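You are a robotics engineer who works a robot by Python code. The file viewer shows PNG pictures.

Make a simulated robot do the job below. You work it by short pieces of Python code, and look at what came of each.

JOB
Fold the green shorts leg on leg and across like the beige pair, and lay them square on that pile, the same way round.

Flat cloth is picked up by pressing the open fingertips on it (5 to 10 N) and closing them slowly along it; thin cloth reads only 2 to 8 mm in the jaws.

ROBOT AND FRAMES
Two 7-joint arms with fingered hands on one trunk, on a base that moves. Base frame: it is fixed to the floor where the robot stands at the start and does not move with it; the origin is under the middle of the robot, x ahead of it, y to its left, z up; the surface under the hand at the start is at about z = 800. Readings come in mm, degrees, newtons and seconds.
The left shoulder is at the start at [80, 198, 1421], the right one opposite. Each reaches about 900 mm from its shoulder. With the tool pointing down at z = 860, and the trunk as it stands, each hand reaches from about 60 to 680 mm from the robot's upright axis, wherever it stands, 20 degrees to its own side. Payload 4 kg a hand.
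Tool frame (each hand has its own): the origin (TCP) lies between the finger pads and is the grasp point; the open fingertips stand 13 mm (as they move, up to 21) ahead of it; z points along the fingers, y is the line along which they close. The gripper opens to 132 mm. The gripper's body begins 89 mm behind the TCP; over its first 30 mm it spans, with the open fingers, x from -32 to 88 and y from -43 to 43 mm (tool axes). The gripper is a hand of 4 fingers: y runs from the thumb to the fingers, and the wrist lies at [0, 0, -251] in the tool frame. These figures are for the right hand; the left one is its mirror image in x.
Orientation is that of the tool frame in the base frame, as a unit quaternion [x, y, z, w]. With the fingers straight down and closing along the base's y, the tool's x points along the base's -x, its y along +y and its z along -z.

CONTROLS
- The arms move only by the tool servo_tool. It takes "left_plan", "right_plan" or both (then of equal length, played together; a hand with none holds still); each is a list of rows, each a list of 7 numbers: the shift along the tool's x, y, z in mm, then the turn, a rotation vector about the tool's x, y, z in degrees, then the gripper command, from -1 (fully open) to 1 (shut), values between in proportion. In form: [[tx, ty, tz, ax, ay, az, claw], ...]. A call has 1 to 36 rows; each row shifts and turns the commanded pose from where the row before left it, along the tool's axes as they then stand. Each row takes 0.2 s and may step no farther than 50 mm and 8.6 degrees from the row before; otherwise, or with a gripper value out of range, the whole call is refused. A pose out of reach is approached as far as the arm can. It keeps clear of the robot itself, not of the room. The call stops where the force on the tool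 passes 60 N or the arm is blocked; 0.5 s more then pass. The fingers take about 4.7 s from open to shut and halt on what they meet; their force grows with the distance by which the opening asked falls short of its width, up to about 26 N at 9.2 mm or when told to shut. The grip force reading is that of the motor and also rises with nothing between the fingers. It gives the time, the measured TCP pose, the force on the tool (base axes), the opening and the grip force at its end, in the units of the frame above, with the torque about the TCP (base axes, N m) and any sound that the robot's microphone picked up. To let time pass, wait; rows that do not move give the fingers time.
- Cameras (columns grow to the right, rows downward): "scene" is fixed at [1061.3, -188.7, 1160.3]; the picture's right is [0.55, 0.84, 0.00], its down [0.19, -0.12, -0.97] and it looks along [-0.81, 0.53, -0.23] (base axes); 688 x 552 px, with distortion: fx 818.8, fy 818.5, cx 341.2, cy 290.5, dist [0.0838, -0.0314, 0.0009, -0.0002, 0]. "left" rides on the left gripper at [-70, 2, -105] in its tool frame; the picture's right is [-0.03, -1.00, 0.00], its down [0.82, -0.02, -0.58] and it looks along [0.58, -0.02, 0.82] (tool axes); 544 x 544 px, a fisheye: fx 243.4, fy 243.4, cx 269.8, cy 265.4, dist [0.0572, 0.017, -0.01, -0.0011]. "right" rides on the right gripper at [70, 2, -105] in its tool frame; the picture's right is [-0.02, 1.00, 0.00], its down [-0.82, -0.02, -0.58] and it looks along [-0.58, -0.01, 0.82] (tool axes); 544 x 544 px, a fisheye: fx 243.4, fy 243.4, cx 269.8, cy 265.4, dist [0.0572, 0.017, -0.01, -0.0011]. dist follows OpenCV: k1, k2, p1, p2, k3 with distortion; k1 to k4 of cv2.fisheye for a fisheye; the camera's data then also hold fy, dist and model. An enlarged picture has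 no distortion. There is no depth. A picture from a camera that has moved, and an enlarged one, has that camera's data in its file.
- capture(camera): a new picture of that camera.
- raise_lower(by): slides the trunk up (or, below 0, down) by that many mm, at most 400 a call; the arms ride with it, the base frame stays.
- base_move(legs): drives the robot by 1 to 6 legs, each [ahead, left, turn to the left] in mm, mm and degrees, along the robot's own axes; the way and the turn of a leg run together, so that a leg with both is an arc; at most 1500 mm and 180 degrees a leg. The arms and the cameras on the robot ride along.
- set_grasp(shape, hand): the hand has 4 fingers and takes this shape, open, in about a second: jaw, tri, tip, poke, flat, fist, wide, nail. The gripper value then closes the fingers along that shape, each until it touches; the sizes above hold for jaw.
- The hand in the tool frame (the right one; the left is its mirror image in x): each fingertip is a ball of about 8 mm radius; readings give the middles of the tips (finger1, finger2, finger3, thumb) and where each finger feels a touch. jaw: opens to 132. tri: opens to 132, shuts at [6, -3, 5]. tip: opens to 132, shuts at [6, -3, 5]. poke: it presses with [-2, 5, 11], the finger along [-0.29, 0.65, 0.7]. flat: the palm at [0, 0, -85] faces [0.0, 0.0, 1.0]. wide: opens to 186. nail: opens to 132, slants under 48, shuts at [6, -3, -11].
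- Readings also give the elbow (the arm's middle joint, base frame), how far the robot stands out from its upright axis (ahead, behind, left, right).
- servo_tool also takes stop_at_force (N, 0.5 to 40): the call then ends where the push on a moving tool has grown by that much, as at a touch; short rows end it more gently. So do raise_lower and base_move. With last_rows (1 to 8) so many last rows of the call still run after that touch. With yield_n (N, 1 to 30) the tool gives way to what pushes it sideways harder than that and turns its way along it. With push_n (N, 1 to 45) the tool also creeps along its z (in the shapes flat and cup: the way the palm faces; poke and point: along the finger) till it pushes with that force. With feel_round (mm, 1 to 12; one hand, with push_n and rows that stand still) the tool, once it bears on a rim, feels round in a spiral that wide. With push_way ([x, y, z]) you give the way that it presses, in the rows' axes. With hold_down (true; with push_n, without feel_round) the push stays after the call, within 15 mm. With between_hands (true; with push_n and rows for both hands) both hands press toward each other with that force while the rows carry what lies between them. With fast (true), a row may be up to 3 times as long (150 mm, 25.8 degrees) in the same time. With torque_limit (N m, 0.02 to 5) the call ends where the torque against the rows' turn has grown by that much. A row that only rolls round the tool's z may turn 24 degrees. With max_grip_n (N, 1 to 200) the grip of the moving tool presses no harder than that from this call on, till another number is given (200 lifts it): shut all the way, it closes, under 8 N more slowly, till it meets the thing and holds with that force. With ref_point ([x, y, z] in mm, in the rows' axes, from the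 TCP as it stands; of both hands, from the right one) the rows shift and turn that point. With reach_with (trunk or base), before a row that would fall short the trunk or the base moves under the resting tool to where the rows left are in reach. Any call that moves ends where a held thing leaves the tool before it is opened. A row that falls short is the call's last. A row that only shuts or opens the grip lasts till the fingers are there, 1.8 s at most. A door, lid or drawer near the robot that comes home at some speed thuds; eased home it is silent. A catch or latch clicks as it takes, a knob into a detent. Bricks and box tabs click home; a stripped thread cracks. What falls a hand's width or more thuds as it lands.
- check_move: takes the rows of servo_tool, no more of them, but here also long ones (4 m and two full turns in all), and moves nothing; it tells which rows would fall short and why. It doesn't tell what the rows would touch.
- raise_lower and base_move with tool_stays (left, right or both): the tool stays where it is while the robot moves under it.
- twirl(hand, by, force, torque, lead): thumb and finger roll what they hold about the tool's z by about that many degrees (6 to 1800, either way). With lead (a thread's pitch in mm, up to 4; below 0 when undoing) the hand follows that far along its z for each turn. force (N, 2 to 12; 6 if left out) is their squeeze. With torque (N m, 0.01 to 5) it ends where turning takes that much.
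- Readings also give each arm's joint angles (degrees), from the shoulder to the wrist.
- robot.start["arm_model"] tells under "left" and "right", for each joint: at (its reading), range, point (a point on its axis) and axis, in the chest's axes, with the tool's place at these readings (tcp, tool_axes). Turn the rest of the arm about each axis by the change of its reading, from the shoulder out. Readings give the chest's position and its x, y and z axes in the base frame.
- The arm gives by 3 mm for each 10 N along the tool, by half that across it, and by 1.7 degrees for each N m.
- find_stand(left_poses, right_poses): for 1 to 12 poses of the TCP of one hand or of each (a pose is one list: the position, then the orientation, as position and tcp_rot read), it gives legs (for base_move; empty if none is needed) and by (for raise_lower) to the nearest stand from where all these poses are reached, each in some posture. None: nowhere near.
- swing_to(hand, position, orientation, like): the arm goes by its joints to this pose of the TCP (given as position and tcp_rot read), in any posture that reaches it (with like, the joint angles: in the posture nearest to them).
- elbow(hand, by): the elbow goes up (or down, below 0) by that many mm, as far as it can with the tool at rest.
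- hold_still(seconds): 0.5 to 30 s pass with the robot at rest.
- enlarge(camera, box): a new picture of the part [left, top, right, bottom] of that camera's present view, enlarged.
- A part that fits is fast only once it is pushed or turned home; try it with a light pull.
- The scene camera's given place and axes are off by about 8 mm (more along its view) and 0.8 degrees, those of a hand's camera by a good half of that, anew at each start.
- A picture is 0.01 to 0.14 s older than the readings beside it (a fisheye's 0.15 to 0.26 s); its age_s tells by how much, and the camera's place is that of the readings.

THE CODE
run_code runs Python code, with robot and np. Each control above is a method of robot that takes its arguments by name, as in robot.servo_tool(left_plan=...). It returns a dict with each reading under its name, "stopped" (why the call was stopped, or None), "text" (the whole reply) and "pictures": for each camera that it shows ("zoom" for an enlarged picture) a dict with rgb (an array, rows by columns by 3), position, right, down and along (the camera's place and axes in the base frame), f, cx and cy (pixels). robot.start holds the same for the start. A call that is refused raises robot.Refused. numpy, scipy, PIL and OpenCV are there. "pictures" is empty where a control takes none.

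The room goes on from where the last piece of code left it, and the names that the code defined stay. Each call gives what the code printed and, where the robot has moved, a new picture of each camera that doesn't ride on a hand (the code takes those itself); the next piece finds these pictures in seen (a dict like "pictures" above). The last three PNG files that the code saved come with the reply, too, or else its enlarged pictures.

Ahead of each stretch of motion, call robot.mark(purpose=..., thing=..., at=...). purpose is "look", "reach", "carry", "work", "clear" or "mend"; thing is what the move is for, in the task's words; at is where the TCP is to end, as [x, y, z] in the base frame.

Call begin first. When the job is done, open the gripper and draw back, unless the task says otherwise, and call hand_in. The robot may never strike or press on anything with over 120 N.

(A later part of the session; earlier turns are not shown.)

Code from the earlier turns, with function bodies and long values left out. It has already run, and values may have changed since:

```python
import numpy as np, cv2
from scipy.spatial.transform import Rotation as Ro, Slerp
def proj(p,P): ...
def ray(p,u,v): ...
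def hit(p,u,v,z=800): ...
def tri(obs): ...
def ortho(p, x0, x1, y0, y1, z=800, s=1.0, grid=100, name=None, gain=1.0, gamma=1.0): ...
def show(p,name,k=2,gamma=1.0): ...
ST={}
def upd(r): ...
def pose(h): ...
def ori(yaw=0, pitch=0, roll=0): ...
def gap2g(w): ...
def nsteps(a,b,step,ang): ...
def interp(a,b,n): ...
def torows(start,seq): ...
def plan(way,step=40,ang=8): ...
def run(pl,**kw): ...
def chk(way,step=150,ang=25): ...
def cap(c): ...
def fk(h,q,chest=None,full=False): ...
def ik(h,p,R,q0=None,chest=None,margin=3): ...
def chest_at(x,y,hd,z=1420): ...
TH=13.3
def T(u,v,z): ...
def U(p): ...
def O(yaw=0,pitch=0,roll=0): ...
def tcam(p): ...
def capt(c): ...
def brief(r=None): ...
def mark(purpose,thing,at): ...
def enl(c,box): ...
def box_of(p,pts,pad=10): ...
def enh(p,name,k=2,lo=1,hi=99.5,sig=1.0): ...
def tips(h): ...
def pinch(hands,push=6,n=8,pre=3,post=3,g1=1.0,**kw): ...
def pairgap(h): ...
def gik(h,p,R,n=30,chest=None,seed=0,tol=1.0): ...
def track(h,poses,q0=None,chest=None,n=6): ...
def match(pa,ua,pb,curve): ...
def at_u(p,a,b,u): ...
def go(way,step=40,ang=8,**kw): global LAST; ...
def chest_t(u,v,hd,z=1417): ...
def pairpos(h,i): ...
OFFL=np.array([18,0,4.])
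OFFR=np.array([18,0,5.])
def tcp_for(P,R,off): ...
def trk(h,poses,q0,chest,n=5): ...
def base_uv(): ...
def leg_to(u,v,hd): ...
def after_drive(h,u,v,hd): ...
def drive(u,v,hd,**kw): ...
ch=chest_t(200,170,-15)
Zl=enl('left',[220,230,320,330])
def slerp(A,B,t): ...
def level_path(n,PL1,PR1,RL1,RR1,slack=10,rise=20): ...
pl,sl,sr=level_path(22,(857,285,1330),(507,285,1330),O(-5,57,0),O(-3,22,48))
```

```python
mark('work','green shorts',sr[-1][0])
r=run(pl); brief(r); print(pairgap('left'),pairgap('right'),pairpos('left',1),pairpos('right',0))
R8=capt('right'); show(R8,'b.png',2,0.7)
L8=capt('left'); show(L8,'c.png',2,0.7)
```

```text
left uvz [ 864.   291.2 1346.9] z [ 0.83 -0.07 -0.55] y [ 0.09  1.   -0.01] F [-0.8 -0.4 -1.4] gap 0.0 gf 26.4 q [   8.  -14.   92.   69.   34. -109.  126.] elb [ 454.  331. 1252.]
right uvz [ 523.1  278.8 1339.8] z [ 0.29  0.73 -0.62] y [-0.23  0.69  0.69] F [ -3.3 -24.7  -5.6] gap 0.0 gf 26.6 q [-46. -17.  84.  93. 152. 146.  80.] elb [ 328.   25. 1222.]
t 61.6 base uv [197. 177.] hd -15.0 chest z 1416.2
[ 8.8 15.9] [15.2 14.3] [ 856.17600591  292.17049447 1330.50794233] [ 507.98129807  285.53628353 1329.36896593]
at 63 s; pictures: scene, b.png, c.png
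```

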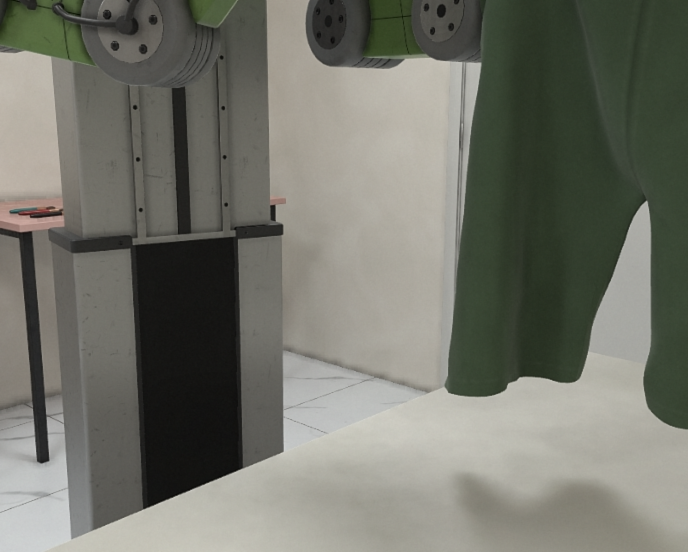

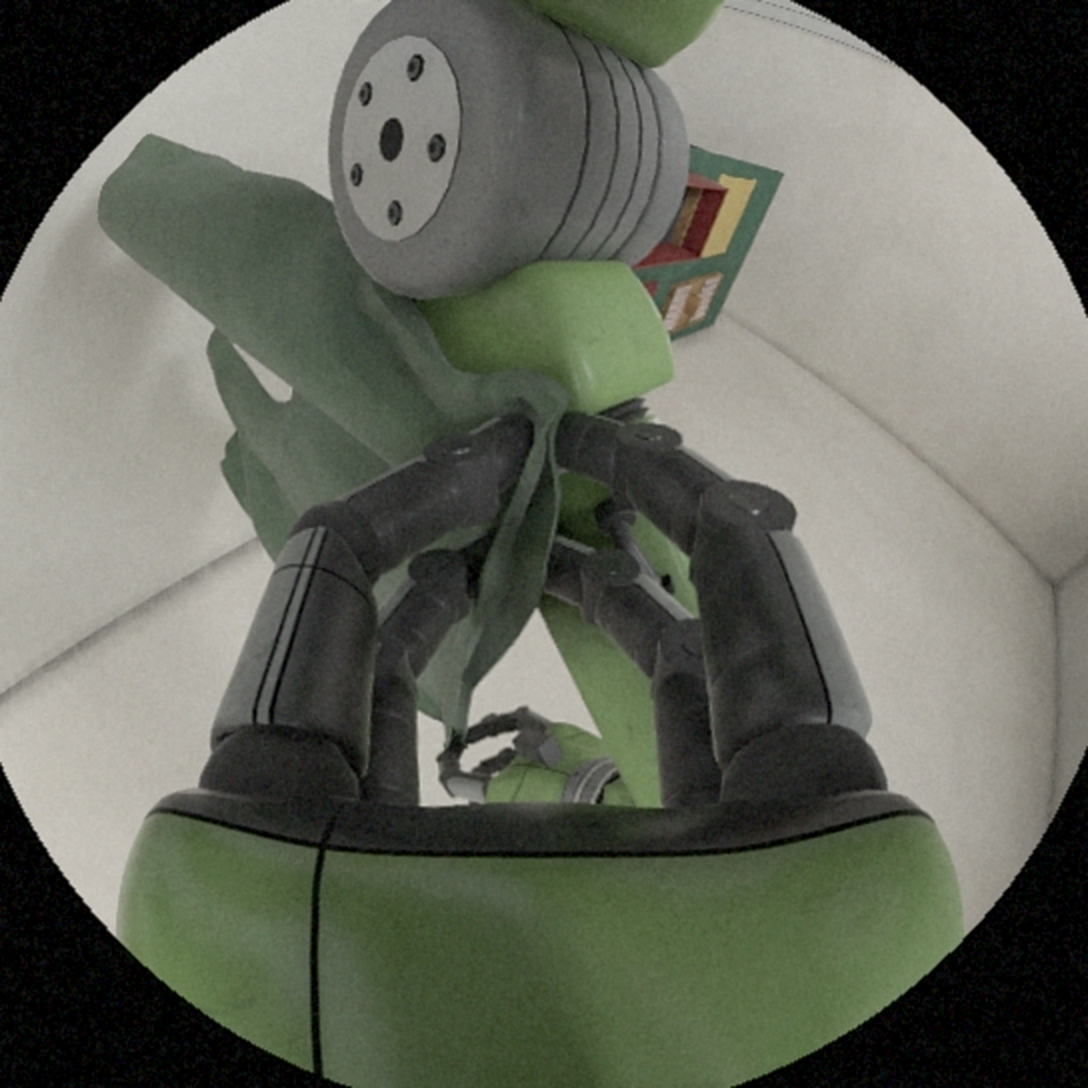

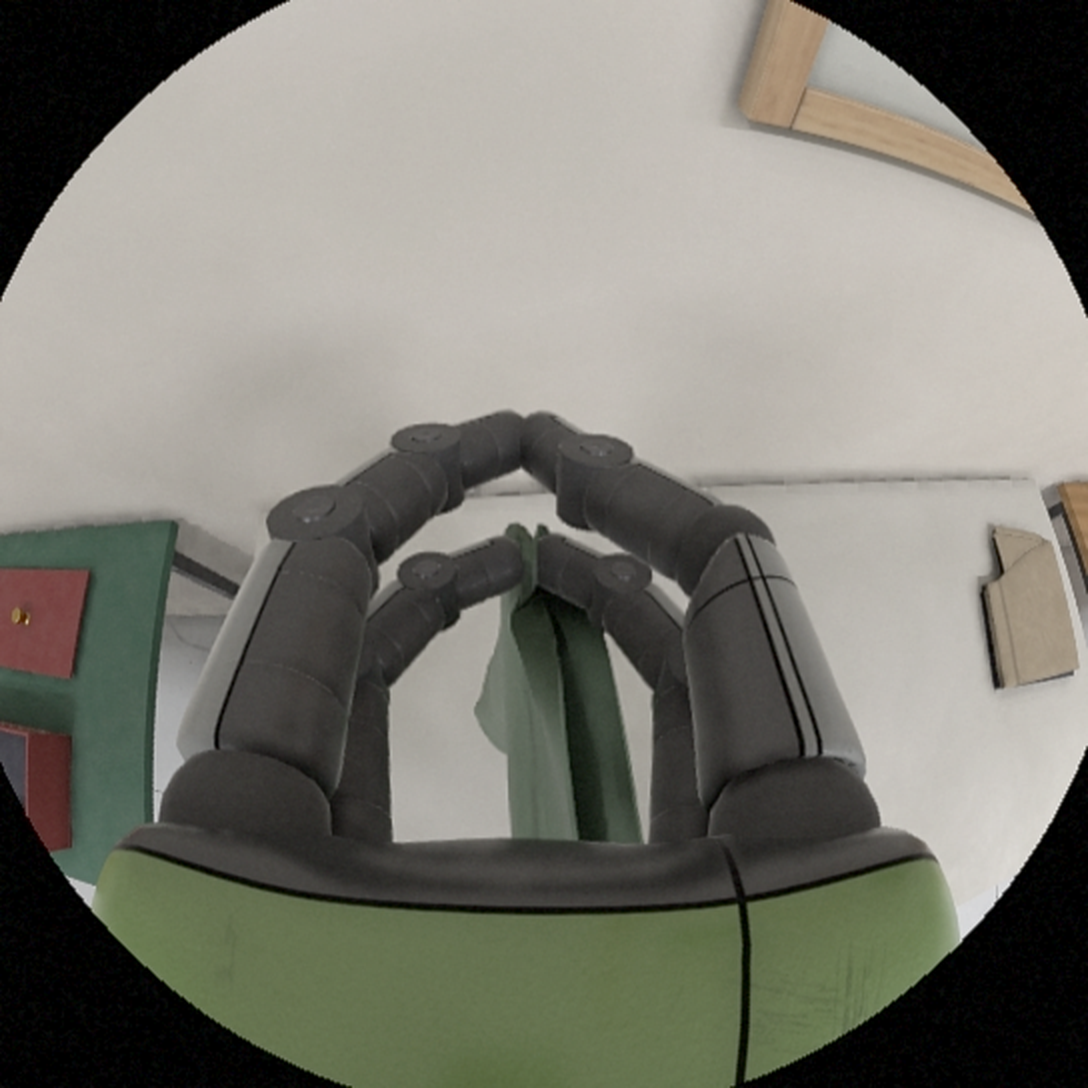

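```python
RL=O(-5,55,0); RR=O(-3,18,40)
way={'left':[(tcp_for((857,215,1305),RL,OFFL),RL,1)],'right':[(tcp_for((505,200,1305),RR,OFFR),RR,1)]}
r=chk(way)
mark('mend','green shorts',way['right'][0][0])
r=go(way,step=15,ang=4); print(pairgap('left'),pairgap('right'),pairpos('left',1),pairpos('right',0))
R8=capt('right'); show(R8,'b.png',2,0.7)
```

```text
every row is in reach
left fingertips at the last pose, as now bent (base frame): [[807.0, 413.0, 1333.0], [783.0, 411.0, 1306.0], [787.0, 396.0, 1305.0], [808.0, 404.0, 1333.0]]
right fingertips at the last pose, as now bent (base frame): [[442.0, 324.0, 1308.0], [478.0, 322.0, 1317.0], [484.0, 315.0, 1305.0], [448.0, 312.0, 1299.0]]
left uvz [ 863.8  211.5 1321.4] z [ 0.82 -0.07 -0.57] y [0.09 1.   0.01] F [ 0.3  0.8 -2. ] gap 0.0 gf 26.7 q [  -5.   -8.   82.   72.   24. -111.  134.] elb [ 465.  297. 1234.]
right uvz [ 522.7  202.2 1313.4] z [ 0.27  0.64 -0.72] y [-0.17  0.77  0.62] F [ 1.3  1.5 -2.1] gap 0.0 gf 26.2 q [-34. -30.  96.  90. 142. 163.  59.] elb [ 303.   -9. 1232.]
t 66.9 base uv [197. 177.] hd -15.0 chest z 1412.5
!! right off by [ 2.   6.2 -0.8] | 
[ 8.8 15.9] [15.2 14.3] [ 855.68337128  212.7982262  1305.20796682] [ 507.11445963  207.95924124 1303.19524017]
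at 67 s; pictures: scene, b.png
```

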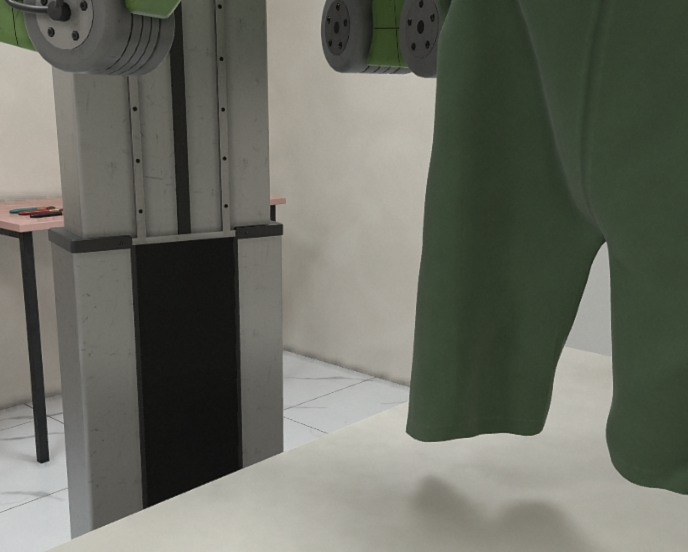

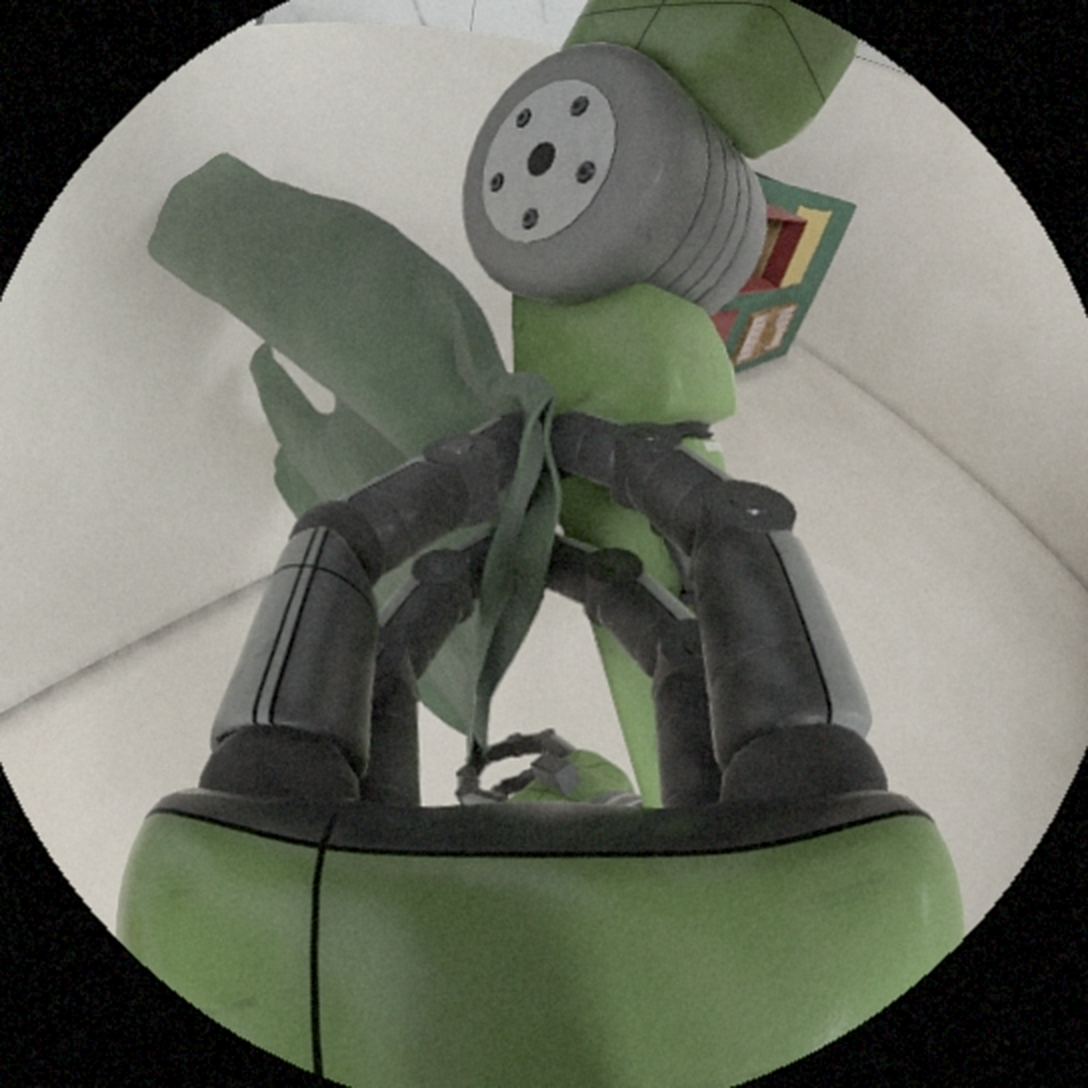

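```python
src5=r'''
def body_pts(h,q,chest=None,gap=0):
    p,Tm,pts=fk(h,q,chest,True); out=[]
    ch=[pts[1],pts[2],pts[3],pts[4],pts[5]]
    for a,b,r in zip(ch[:-1],ch[1:],(60,60,62,50)):
        for t in np.linspace(0,1,5): out.append((*(a*(1-t)+b*t),r))
    s=1 if h=='right' else -1
    for loc,r in [((0,0,-251),50),((0,0,-200),42),((0,0,-160),45),((0,0,-115),55),((0,0,-50),45+gap/3),((0,gap/2,-10),28),((0,-gap/2,-10),28),((70*s,0,-110),25)]:
        out.append((*(p+Tm@np.array(loc,float)),r))
    return np.array(out)
def clearance(ql,qr,chest=None,gl=0,gr=0):
    A=body_pts('left',ql,chest,gl);B=body_pts('right',qr,chest,gr)
    D=np.linalg.norm(A[:,None,:3]-B[None,:,:3],axis=2)-A[:,None,3]-B[None,:,3]
    i,j=np.unravel_index(D.argmin(),D.shape); return round(float(D.min())),int(i),int(j)
def sim(way,chest=None,q0=None,n=4,gl=0,gr=0):
    q={h:np.array(ST[h+'_joint angles'] if q0 is None else q0[h],float) for h in('left','right')}
    cur={}
    for h in q:
        a,b=fk(h,q[h],chest); cur[h]=(a,Ro.from_matrix(b),0)
    for i in range(len(next(iter(way.values())))):
        w={h:(0,0) for h in way}; c=(1e9,)
        sq={h:interp(cur[h],(way[h][i][0],way[h][i][1],0),n) for h in way}
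        for k in range(n):
            for h in way:
                q[h],e,a=ik(h,sq[h][k][0],sq[h][k][1],q[h],chest); w[h]=(max(w[h][0],e),max(w[h][1],a))
            c=min(c,clearance(q['left'],q['right'],chest,gl,gr))
        for h in way: cur[h]=sq[h][-1]
        print(i,{h:(q[h].astype(int).tolist(),w[h]) for h in way},'clear',c)
    return q
'''
open('h5.py','w').write(src5); exec(src5)
print('now',clearance(ST['left_joint angles'],ST['right_joint angles']))
print('at touch',clearance([8,-14,92,69,34,-109,126],[-46,-17,84,93,152,146,80]))
def both(v,z,RL,RR,ul=857,ur=505): return (tcp_for((ul,v,z),RL,OFFL),RL,1),(tcp_for((ur,v,z),RR,OFFR),RR,1)
a,b=both(135,1170,O(-5,50,0),O(-3,18,28))
way={'left':[a],'right':[b]}
q=sim(way); r=chk(way)
a2,b2=both(-30,950,O(-12,42,-5),O(0,8,15)); a3,b3=both(-75,822,O(-15,38,-8),O(0,0,10))
sim({'left':[a2,a3],'right':[b2,b3]},chest=chest_t(225,177,-15,1410),q0=q)
```

```text
now (-9, 14, 25)
at touch (-28, 14, 25)
0 {'left': ([-14, -11, 71, 66, 10, -95, 138], (0, 0)), 'right': ([-29, -42, 77, 108, 138, 155, 52], (0.9, 0.4))} clear (-4, 14, 25)
every row is in reach
left fingertips at the last pose, as now bent (base frame): [[827.0, 338.0, 1197.0], [801.0, 336.0, 1172.0], [805.0, 321.0, 1171.0], [829.0, 329.0, 1197.0]]
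right fingertips at the last pose, as now bent (base frame): [[457.0, 254.0, 1173.0], [492.0, 252.0, 1183.0], [497.0, 242.0, 1174.0], [461.0, 240.0, 1167.0]]
0 {'left': ([-27, 7, 44, 43, -1, -65, 141], (0, 0)), 'right': ([-1, -43, 52, 101, 148, 133, 30], (0, 0))} clear (48, 14, 24)
1 {'left': ([-28, 39, 7, 21, -10, -35, 137], (0, 0)), 'right': ([2, -33, 45, 77, 152, 113, 36], (0, 0))} clear (115, 18, 23)
at 71 s; pictures: scene
```

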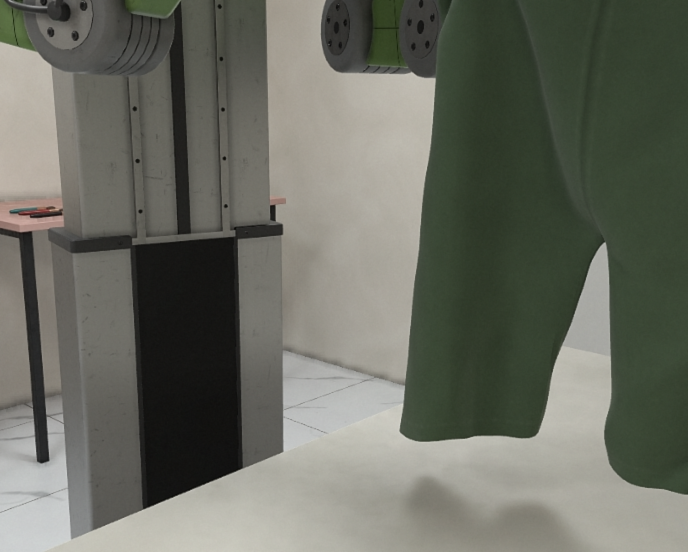

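```python
a,b=both(120,1165,O(-5,50,0),O(-3,18,26))
way={'left':[a],'right':[b]}
mark('work','green shorts',b[0])
r=go(way,step=20,ang=4); print(pairgap('left'),pairgap('right'),pairpos('left',1),pairpos('right',0))
if not r['stopped'] and pairgap('left')[1]>12:
    u0,v0,h0=base_uv()
    mark('work','green shorts',after_drive('right',u0+12,v0-260,h0))
    r=drive(u0+12,v0-260,h0); print(pairgap('left'),pairgap('right'),pairpos('left',1),pairpos('right',0))
R8=capt('right'); show(R8,'b.png',2,0.7)
L8=capt('left'); show(L8,'c.png',2,0.7)
```

```text
left uvz [ 865.8  118.  1181.1] z [ 0.76 -0.07 -0.65] y [0.09 1.   0.  ] F [-3.3 -0.6 -1.5] gap 0.0 gf 25.9 q [-16. -10.  70.  65.   8. -94. 140.] elb [ 440.  276. 1199.]
right uvz [ 519.7  114.5 1175.8] z [ 0.3   0.42 -0.86] y [-0.08  0.91  0.41] F [ 3.   2.1 -1.5] gap 0.0 gf 26.1 q [-27. -47.  80. 107. 138. 152.  51.] elb [ 224.  -36. 1181.]
t 73.9 base uv [197. 177.] hd -15.0 chest z 1417.3
[ 8.8 15.9] [15.2 14.3] [ 856.0984423   119.3347793  1165.77171476] [ 504.32404841  119.15314964 1164.66036989]
left uvz [ 879.2 -138.7 1181. ] z [ 0.76 -0.07 -0.65] y [0.09 1.   0.  ] F [-1.4 -0.5 -1.2] gap 0.0 gf 25.9 q [-16. -10.  70.  65.   8. -94. 140.] elb [ 454.   20. 1199.]
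right uvz [ 533.1 -143.2 1175.7] z [ 0.3   0.42 -0.86] y [-0.09  0.91  0.41] F [ 4.1  2.5 -0.9] gap 0.0 gf 26.2 q [-27. -47.  80. 107. 138. 152.  51.] elb [ 238. -294. 1181.]
t 76.6 base uv [209. -81.] hd -14.5 chest z 1417.3
[ 8.8 15.9] [15.2 14.3] [ 869.51470754 -137.31571066 1165.67130993] [ 517.66920612 -138.60758133 1164.57542639]
at 78 s; pictures: scene, b.png, c.png
```

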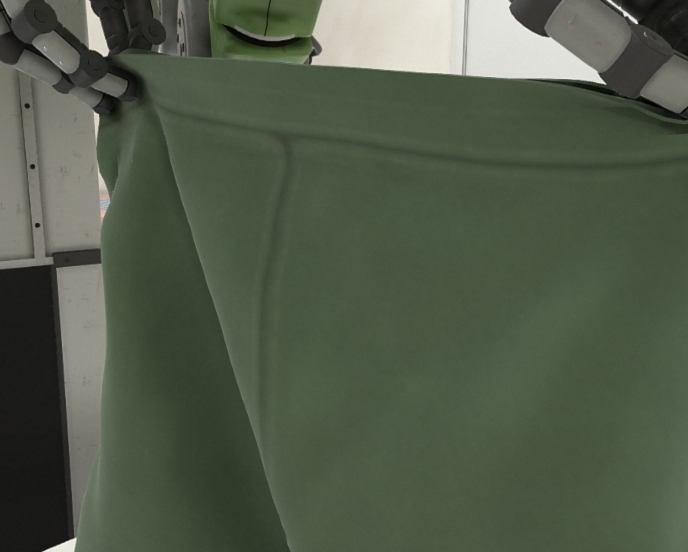

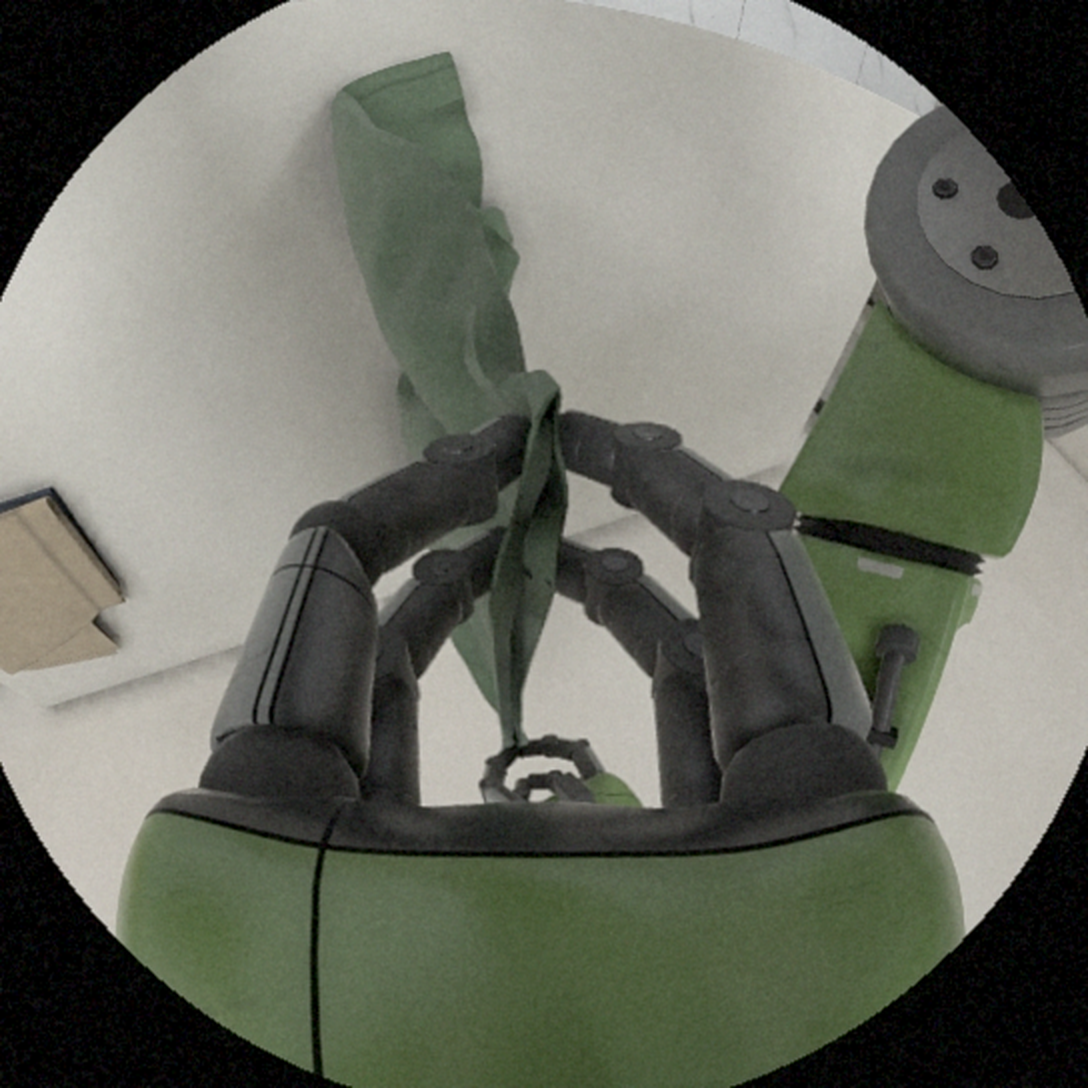

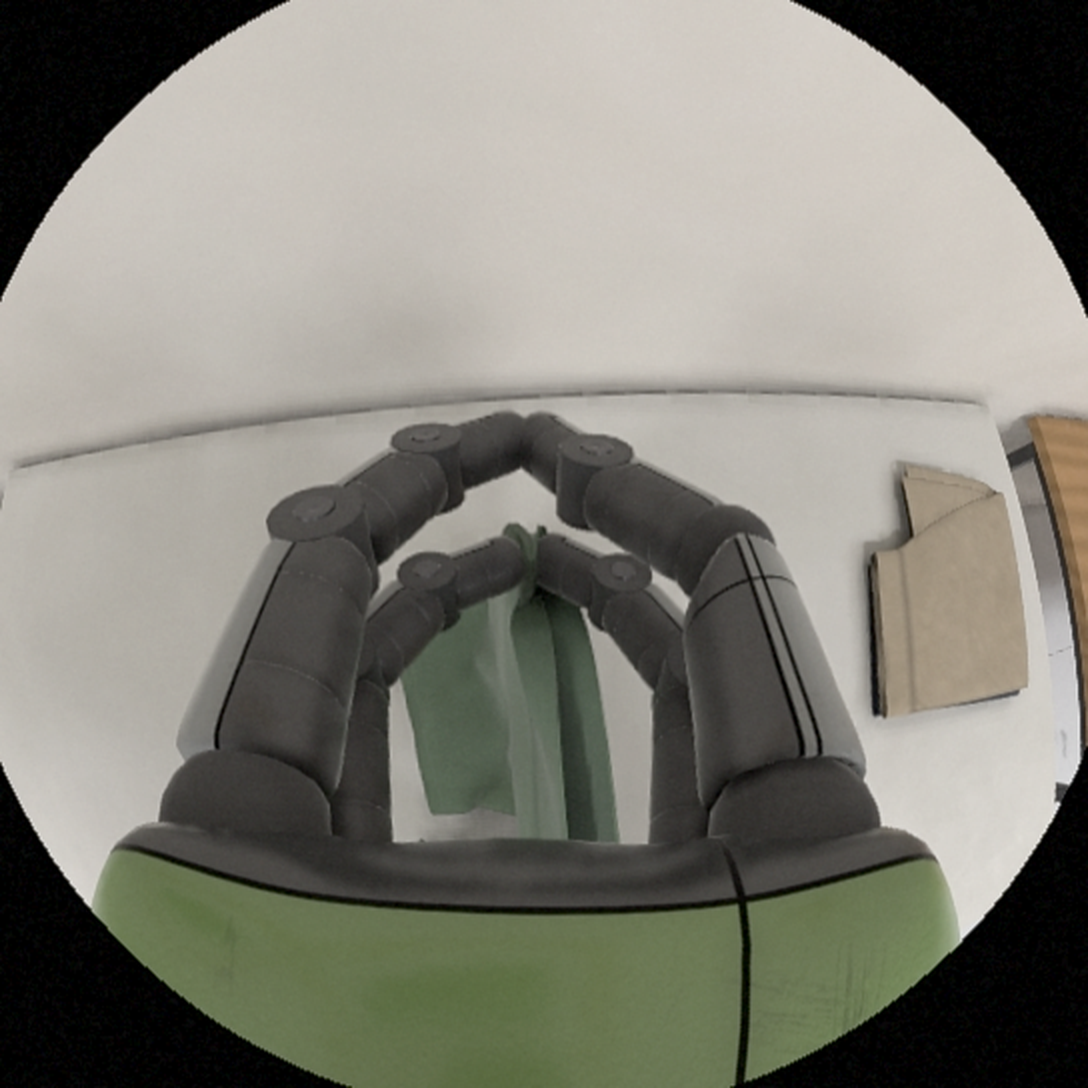

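```python
print('near hem corner',hit(R8,450/2,53/2,803).round(),'inner',hit(R8,510/2,240/2,803).round())
print('far leg hem',hit(L8,402/2,685/2,803).round(),hit(L8,430/2,813/2,803).round())
ZP1=enl('left',[415,215,535,375]); show(ZP1,'a.png',2,0.8)
ZP2=enl('right',[0,230,90,350]); show(ZP2,'b.png',2,0.8)
ortho(R8,350,1000,-350,250,z=803,s=1.4,name='c.png')
```

```text
near hem corner [430. -51. 803.] inner [600.   5. 803.]
far leg hem [817.   2. 803.] [684. -18. 803.]
at 78 s; pictures: a.png, b.png, c.png
```

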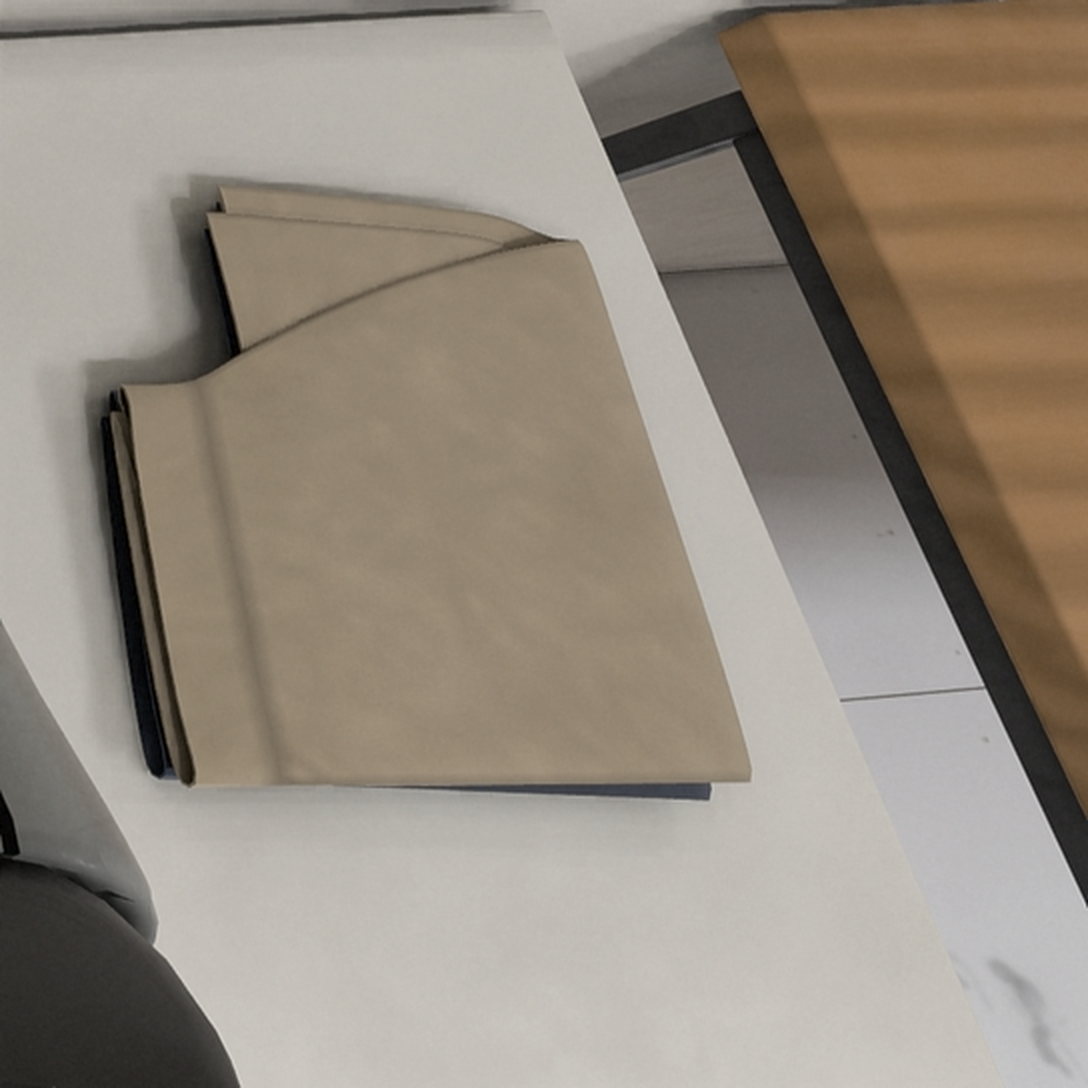

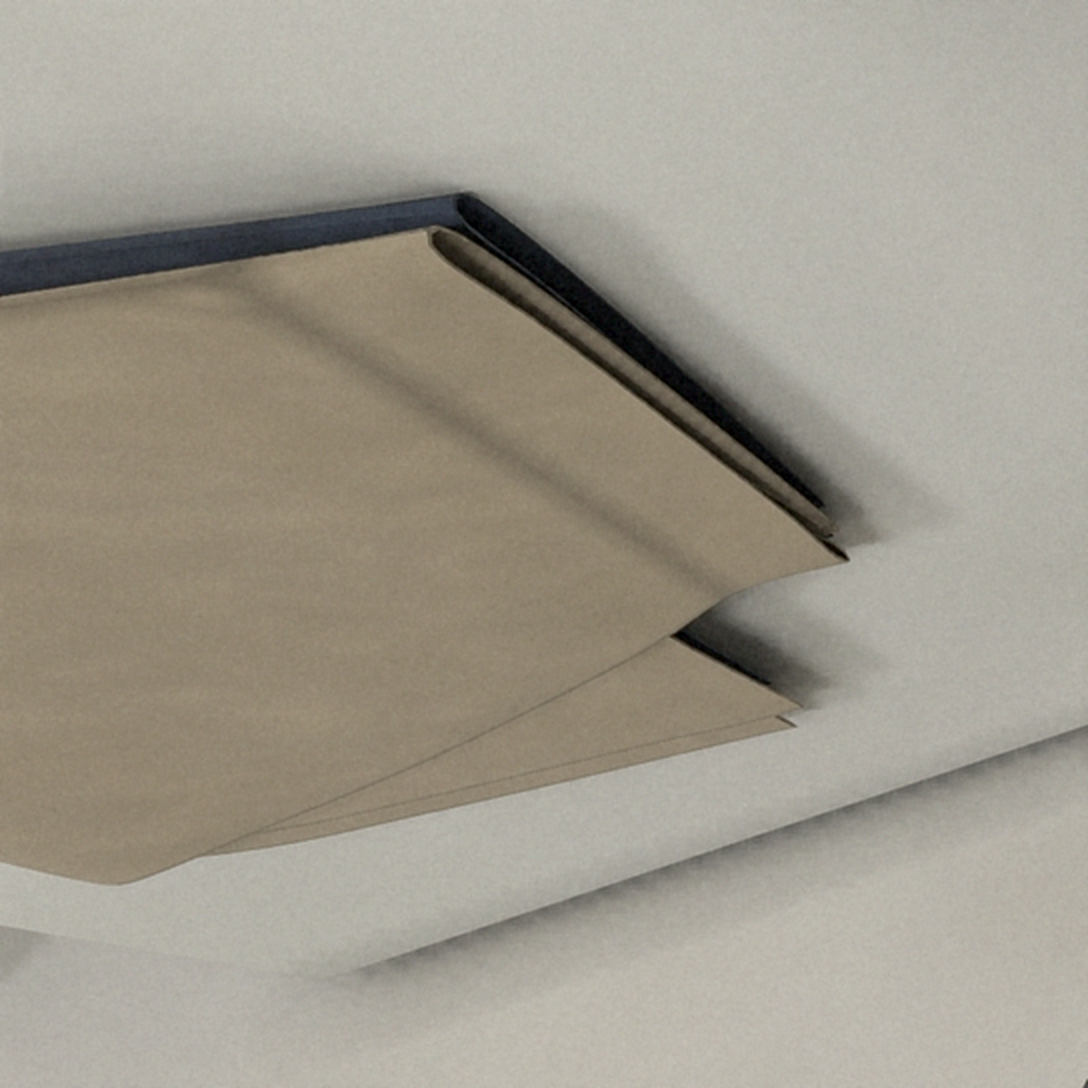

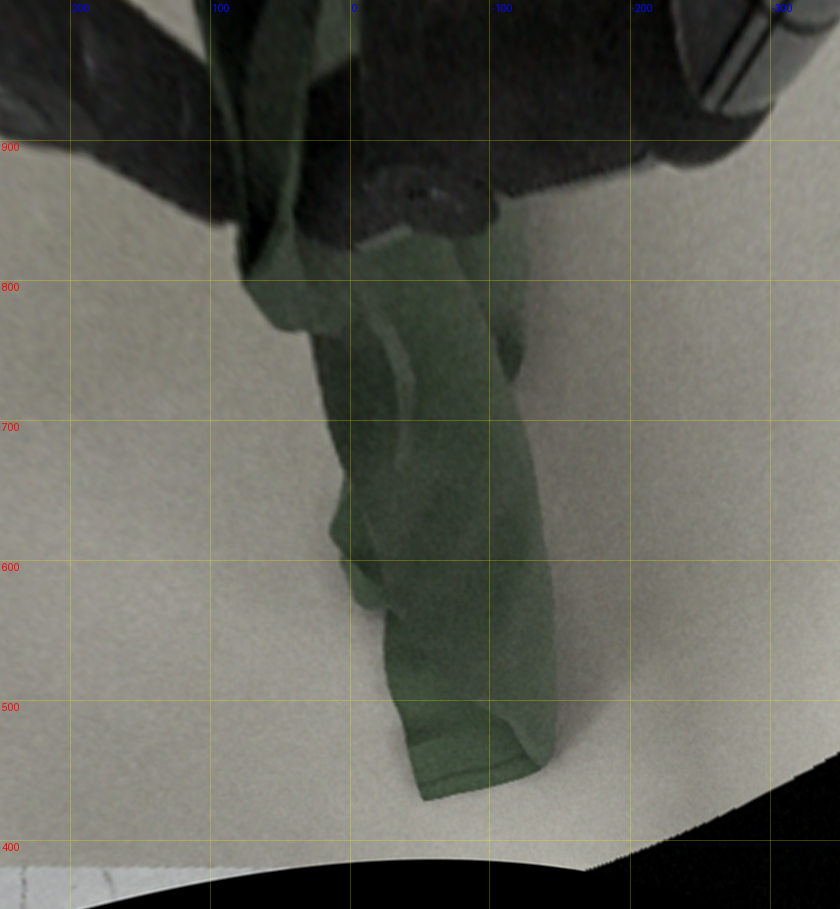

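```python
u0,v0,h0=base_uv()
a,b=both(v0+15,1297,O(-5,55,0),O(-3,18,44),ul=870,ur=516)
way={'left':[a],'right':[b]}
q=sim(way); r=chk(way)
if 'every row' in r['text']:
    mark('mend','green shorts',b[0])
    r=go(way,step=22,ang=4); print(pairgap('left'),pairgap('right'),pairpos('left',1),pairpos('right',0))
    if not r['stopped'] and np.linalg.norm(ST['right_wrist_force'])<10:
        mark('mend','green shorts',after_drive('right',u0,240,h0))
        r=drive(u0,240,h0); print(pairgap('left'),pairgap('right'),pairpos('left',1),pairpos('right',0))
```

```text
0 {'left': ([-7, -3, 73, 77, 23, -113, 136], (0, 0)), 'right': ([-28, -31, 89, 97, 152, 160, 62], (0, 0))} clear (-5, 14, 25)
every row is in reach
left fingertips at the last pose, as now bent (base frame): [[882.0, 148.0, 1325.0], [858.0, 146.0, 1298.0], [862.0, 130.0, 1297.0], [883.0, 139.0, 1325.0]]
right fingertips at the last pose, as now bent (base frame): [[514.0, 65.0, 1301.0], [550.0, 63.0, 1309.0], [555.0, 57.0, 1297.0], [519.0, 53.0, 1292.0]]
left uvz [ 876.6  -63.1 1313.5] z [ 0.81 -0.08 -0.58] y [ 0.09  1.   -0.01] F [-2.4 -0.2 -1.5] gap 0.0 gf 26.3 q [  -7.  -10.   84.   69.   21. -108.  135.] elb [ 470.   36. 1239.]
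right uvz [ 532.1  -67.5 1305.5] z [ 0.26  0.68 -0.69] y [-0.17  0.73  0.66] F [ 3.7  1.4 -2.8] gap 0.0 gf 26.1 q [-28. -29.  87.  99. 148. 165.  58.] elb [ 317. -274. 1211.]
t 79.9 base uv [209. -81.] hd -14.4 chest z 1417.3
[ 8.8 15.9] [15.2 14.3] [ 868.29565609  -61.96800968 1297.37660088] [ 516.44514349  -61.27077044 1295.69869502]
left uvz [ 875.6  256.6 1313.8] z [ 0.81 -0.08 -0.57] y [ 0.09  1.   -0.01] F [-2.1 -0.4 -1.9] gap 0.0 gf 26.4 q [  -7.  -10.   84.   69.   21. -108.  135.] elb [ 470.  354. 1239.]
right uvz [ 531.5  252.9 1305.9] z [ 0.26  0.68 -0.68] y [-0.18  0.73  0.66] F [ 2.9  0.4 -3. ] gap 0.0 gf 26.7 q [-28. -28.  86. 100. 148. 165.  59.] elb [ 318.   45. 1210.]
t 82.9 base uv [208. 239.] hd -14.7 chest z 1417.3
[ 8.8 15.9] [15.2 14.3] [ 867.34464105  257.72797549 1297.66175059] [ 515.79669418  259.15382312 1296.17046596]
at 83 s; pictures: scene
```

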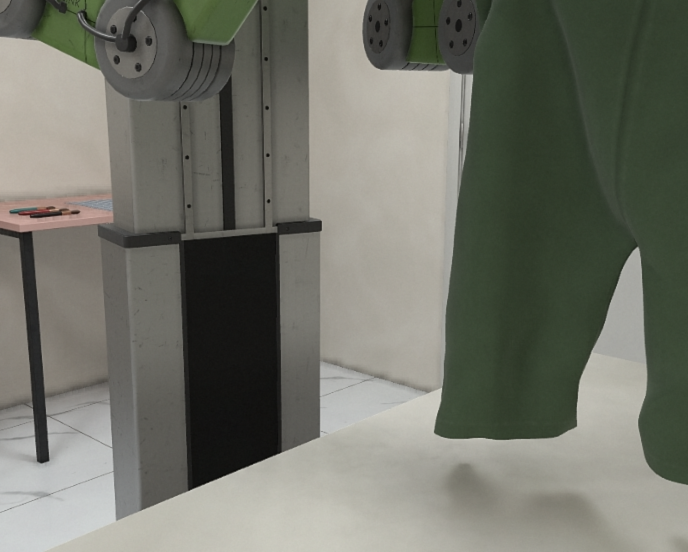

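```python
a,b=both(0,1050,O(-12,42,-5),O(-3,12,20),ul=868,ur=514)
way={'left':[a],'right':[b]}
q=sim(way); r=chk(way)
print('after base move'); 
ch=chest_t(235,-35,-14.7)
a2,b2=both(-280,824,O(-15,35,-8),O(0,0,8),ul=868,ur=514)
q2={h:ik(h,way[h][0][0],way[h][0][1],q[h],ch) for h in q}; print(q2,clearance(q2['left'][0],q2['right'][0],ch))
sim({'left':[a2],'right':[b2]},chest=ch,q0={h:q2[h][0] for h in q2})
if 'every row' in r['text']:
    mark('work','green shorts',b[0])
    r=go(way,step=22,ang=4); print(pairgap('left'),pairgap('right'),pairpos('left',1),pairpos('right',0))
    R8=capt('right'); show(R8,'b.png',1.5,0.7)
    L8=capt('left'); show(L8,'c.png',1.5,0.7)
```

```text
0 {'left': ([-28, 17, 48, 38, 4, -76, 142], (0, 0)), 'right': ([11, -52, 79, 90, 146, 147, 17], (0, 0))} clear (26, 14, 25)
right hand would fall short: row 3 (row 3: the arm would meet the robot's body; short by 56.0 mm and 4.0 degrees; no clear posture reaches the last pose from here; it does with the base -71.0 mm ahead and 71.0 to the left; it does with the tool turned by [-14.0, -3.0, -3.0] degrees about the base axes; with reach_with the robot looks for a place from which the rows are in reach)
left fingertips at the last pose, as now bent (base frame): [[873.0, 205.0, 1072.0], [844.0, 206.0, 1051.0], [845.0, 190.0, 1050.0], [873.0, 196.0, 1073.0]]
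right fingertips at the last pose, as now bent (base frame): [[499.0, 126.0, 1051.0], [535.0, 124.0, 1058.0], [539.0, 113.0, 1050.0], [502.0, 111.0, 1046.0]]
after base move
{'left': (array([  2., -20.,  60.,  76.,  30., -87., 115.]), 0.0, 0.0), 'right': (array([-51., -41.,  66.,  98., 144., 126.,  86.]), 0.0, 0.0)} (24, 14, 23)
0 {'left': ([-27, 45, 0, 19, -6, -35, 134], (0, 0)), 'right': ([0, -35, 47, 76, 152, 110, 40], (0, 0))} clear (56, 14, 23)
at 87 s; pictures: scene
```

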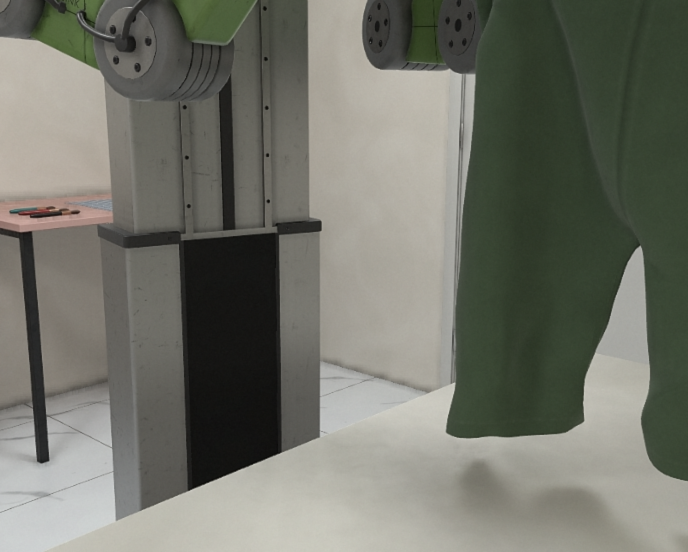

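```python
for o,z in [((-3,12,5),1050),((-3,8,8),1050),((-3,12,0),1040),((-10,10,10),1050),((-3,5,10),1020)]:
    a,b=both(0,z,O(-12,42,-5),O(*o),ul=868,ur=514)
    am,bm=both(125,(1297+z)/2,O(-8,49,-2),O(-3,17,25),ul=868,ur=514)
    print(o,z,robot.check_move(**plan({'left':[am,a],'right':[bm,b]},22,4))['text'].split('\n')[0])
```

```text
(-3, 12, 5) 1050 every row is in reach
(-3, 8, 8) 1050 every row is in reach
(-3, 12, 0) 1040 every row is in reach
(-10, 10, 10) 1050 every row is in reach
(-3, 5, 10) 1020 every row is in reach
at 92 s; pictures: scene
```

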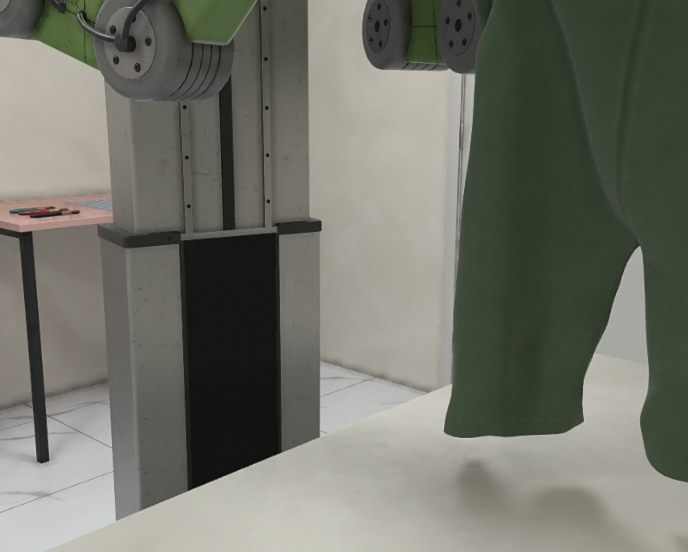

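```python
z=1045
a,b=both(0,z,O(-12,42,-5),O(-3,8,8),ul=868,ur=514)
am,bm=both(125,(1297+z)/2,O(-8,49,-2),O(-3,17,25),ul=868,ur=514)
way={'left':[am,a],'right':[bm,b]}
q=sim(way)
mark('work','green shorts',b[0])
r=go(way,step=22,ang=4); print(pairgap('left'),pairgap('right'),pairpos('left',1),pairpos('right',0))
R8=capt('right'); show(R8,'b.png',1.5,0.7)
L8=capt('left'); show(L8,'c.png',1.5,0.7)
ch=chest_t(230,-20,-14.7)
q2={h:ik(h,*pose(h),None,ch) for h in q}; print(q2,clearance(q2['left'][0],q2['right'][0],ch))
```

```text
0 {'left': ([-21, -4, 70, 57, 9, -93, 140], (0, 0)), 'right': ([-13, -54, 87, 104, 137, 160, 34], (0.3, 0.1))} clear (7, 14, 25)
1 {'left': ([-28, 17, 47, 39, 4, -75, 142], (0, 0)), 'right': ([-1, -52, 80, 91, 131, 147, 24], (0, 0))} clear (70, 14, 24)
left uvz [ 878.7   -3.6 1059.5] z [ 0.63 -0.22 -0.74] y [ 0.26  0.96 -0.07] F [-1.   0.2 -1.1] gap 0.0 gf 26.0 q [-28.  16.  48.  38.   4. -75. 143.] elb [ 494.  262. 1216.]
right uvz [ 532.2   -2.8 1051.7] z [ 0.15  0.14 -0.98] y [0.03 0.99 0.14] F [-0.2  1.  -1.2] gap 0.0 gf 25.8 q [ -1. -52.  80.  91. 132. 146.  25.] elb [ 216.   31. 1183.]
t 96.6 base uv [209. 239.] hd -14.8 chest z 1417.3
[ 8.8 15.8] [15.9 14.7] [ 867.60522412   -1.11903806 1045.11173079] [5.15494199e+02 1.78319160e-01 1.04357378e+03]
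{'left': (array([ -0., -19.,  60.,  73.,  28., -85., 116.]), 0.0, 0.0), 'right': (array([-54., -35.,  71.,  86., 124., 143.,  75.]), 0.0, 0.0)} (6, 14, 23)
at 97 s; pictures: scene, b.png, c.png
```

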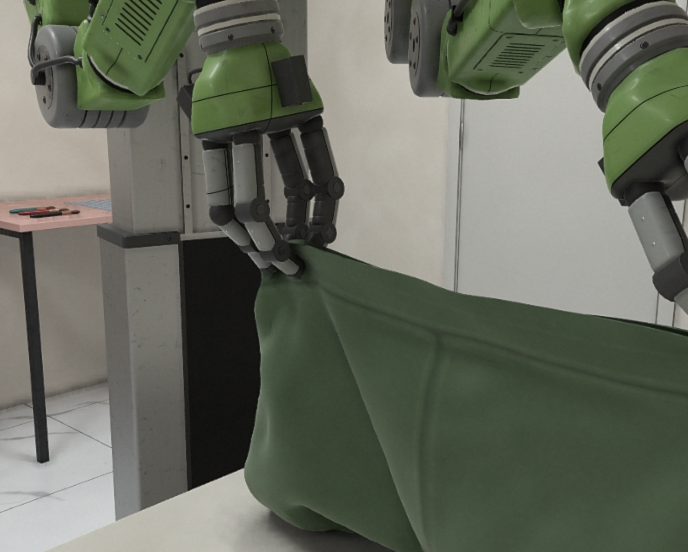

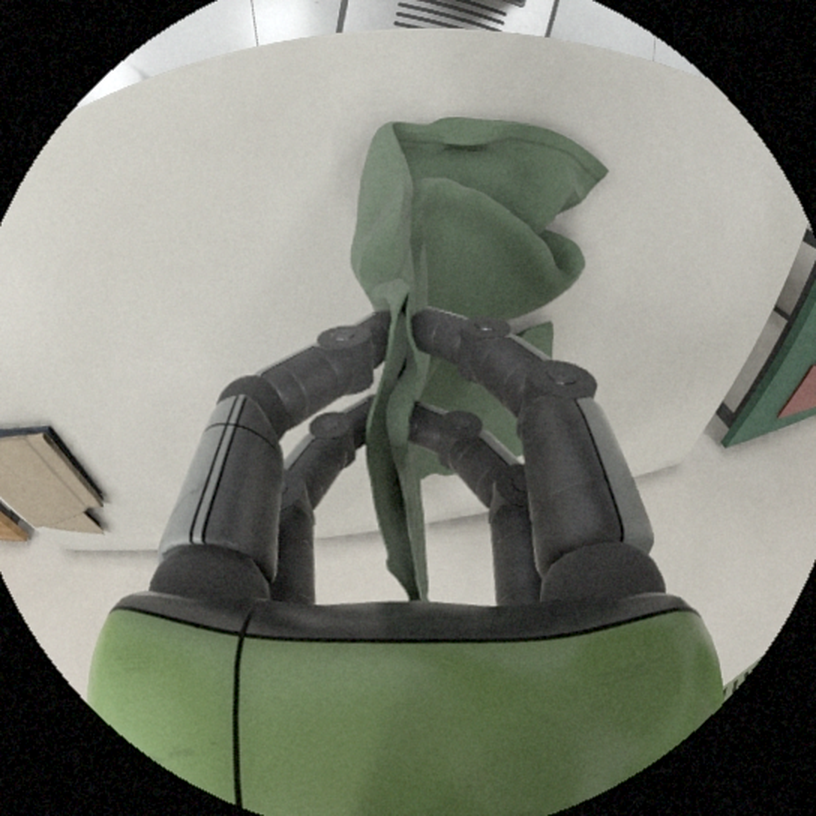

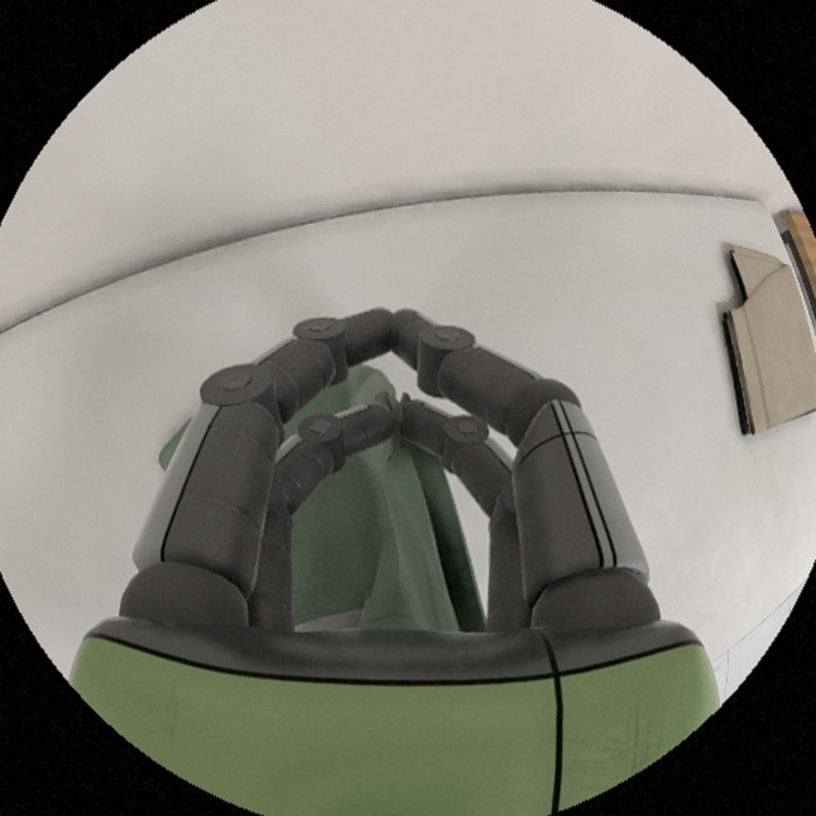

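```python
print(hit(R8,607/1.5,172/1.5,805).round(),hit(R8,585/1.5,262/1.5,805).round(),hit(R8,552/1.5,323/1.5,805).round(),hit(L8,160/1.5,460/1.5,805).round())
mark('work','green shorts',pose('right')[0])
r=drive(228,10,-14.7,tool_stays='both'); print(pairgap('left'),pairgap('right'),pairpos('left',1),pairpos('right',0))
am,bm=both(-125,930,O(-13,38,-6),O(-2,4,8),ul=868,ur=514)
a,b=both(-250,826,O(-15,35,-8),O(0,0,8),ul=868,ur=514)
way={'left':[am,a],'right':[bm,b]}
sim(way); print(robot.check_move(**plan(way,22,4))['text'])
```

```text
[500. 243. 805.] [602. 236. 805.] [682. 208. 805.] [894. 252. 805.]
left uvz [ 877.5   -3.4 1059.9] z [ 0.63 -0.23 -0.74] y [ 0.27  0.96 -0.07] F [ 0.4  0.3 -0.3] gap 0.0 gf 26.6 q [ -5. -21.  66.  67.  24. -83. 119.] elb [ 437.  150. 1167.]
right uvz [ 530.5   -2.5 1052.1] z [ 0.15  0.13 -0.98] y [0.03 0.99 0.14] F [ 1.3  1.4 -1.4] gap 0.0 gf 25.3 q [-50. -38.  69.  93. 122. 147.  69.] elb [ 269. -196. 1159.]
t 102.5 base uv [230.   6.] hd -14.5 chest z 1417.3
[ 8.8 15.8] [15.9 14.7] [ 8.66334374e+02 -7.39385861e-01  1.04553056e+03] [5.13715801e+02 4.67325642e-01 1.04397117e+03]
0 {'left': ([-18, -1, 47, 47, 10, -65, 128], (0, 0)), 'right': ([-24, -42, 53, 95, 143, 125, 59], (0, 0))} clear (42, 14, 23)
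1 {'left': ([-28, 55, -12, 19, -9, -31, 136], (4.3, 0.6)), 'right': ([2, -34, 49, 74, 152, 110, 38], (0, 0))} clear (107, 17, 22)
left hand would fall short: row 16 (row 16: the arm is stretched; short by 5.0 mm and 0.0 degrees; the last pose is in reach with the trunk moved by -450.0 mm; with reach_with the robot looks for a place from which the rows are in reach)
left fingertips at the last pose, as now bent (base frame): [[933.0, -41.0, 844.0], [901.0, -37.0, 827.0], [901.0, -54.0, 826.0], [932.0, -50.0, 845.0]]
right fingertips at the last pose, as now bent (base frame): [[556.0, -117.0, 826.0], [593.0, -117.0, 828.0], [596.0, -130.0, 821.0], [559.0, -133.0, 824.0]]
at 103 s; pictures: scene
```

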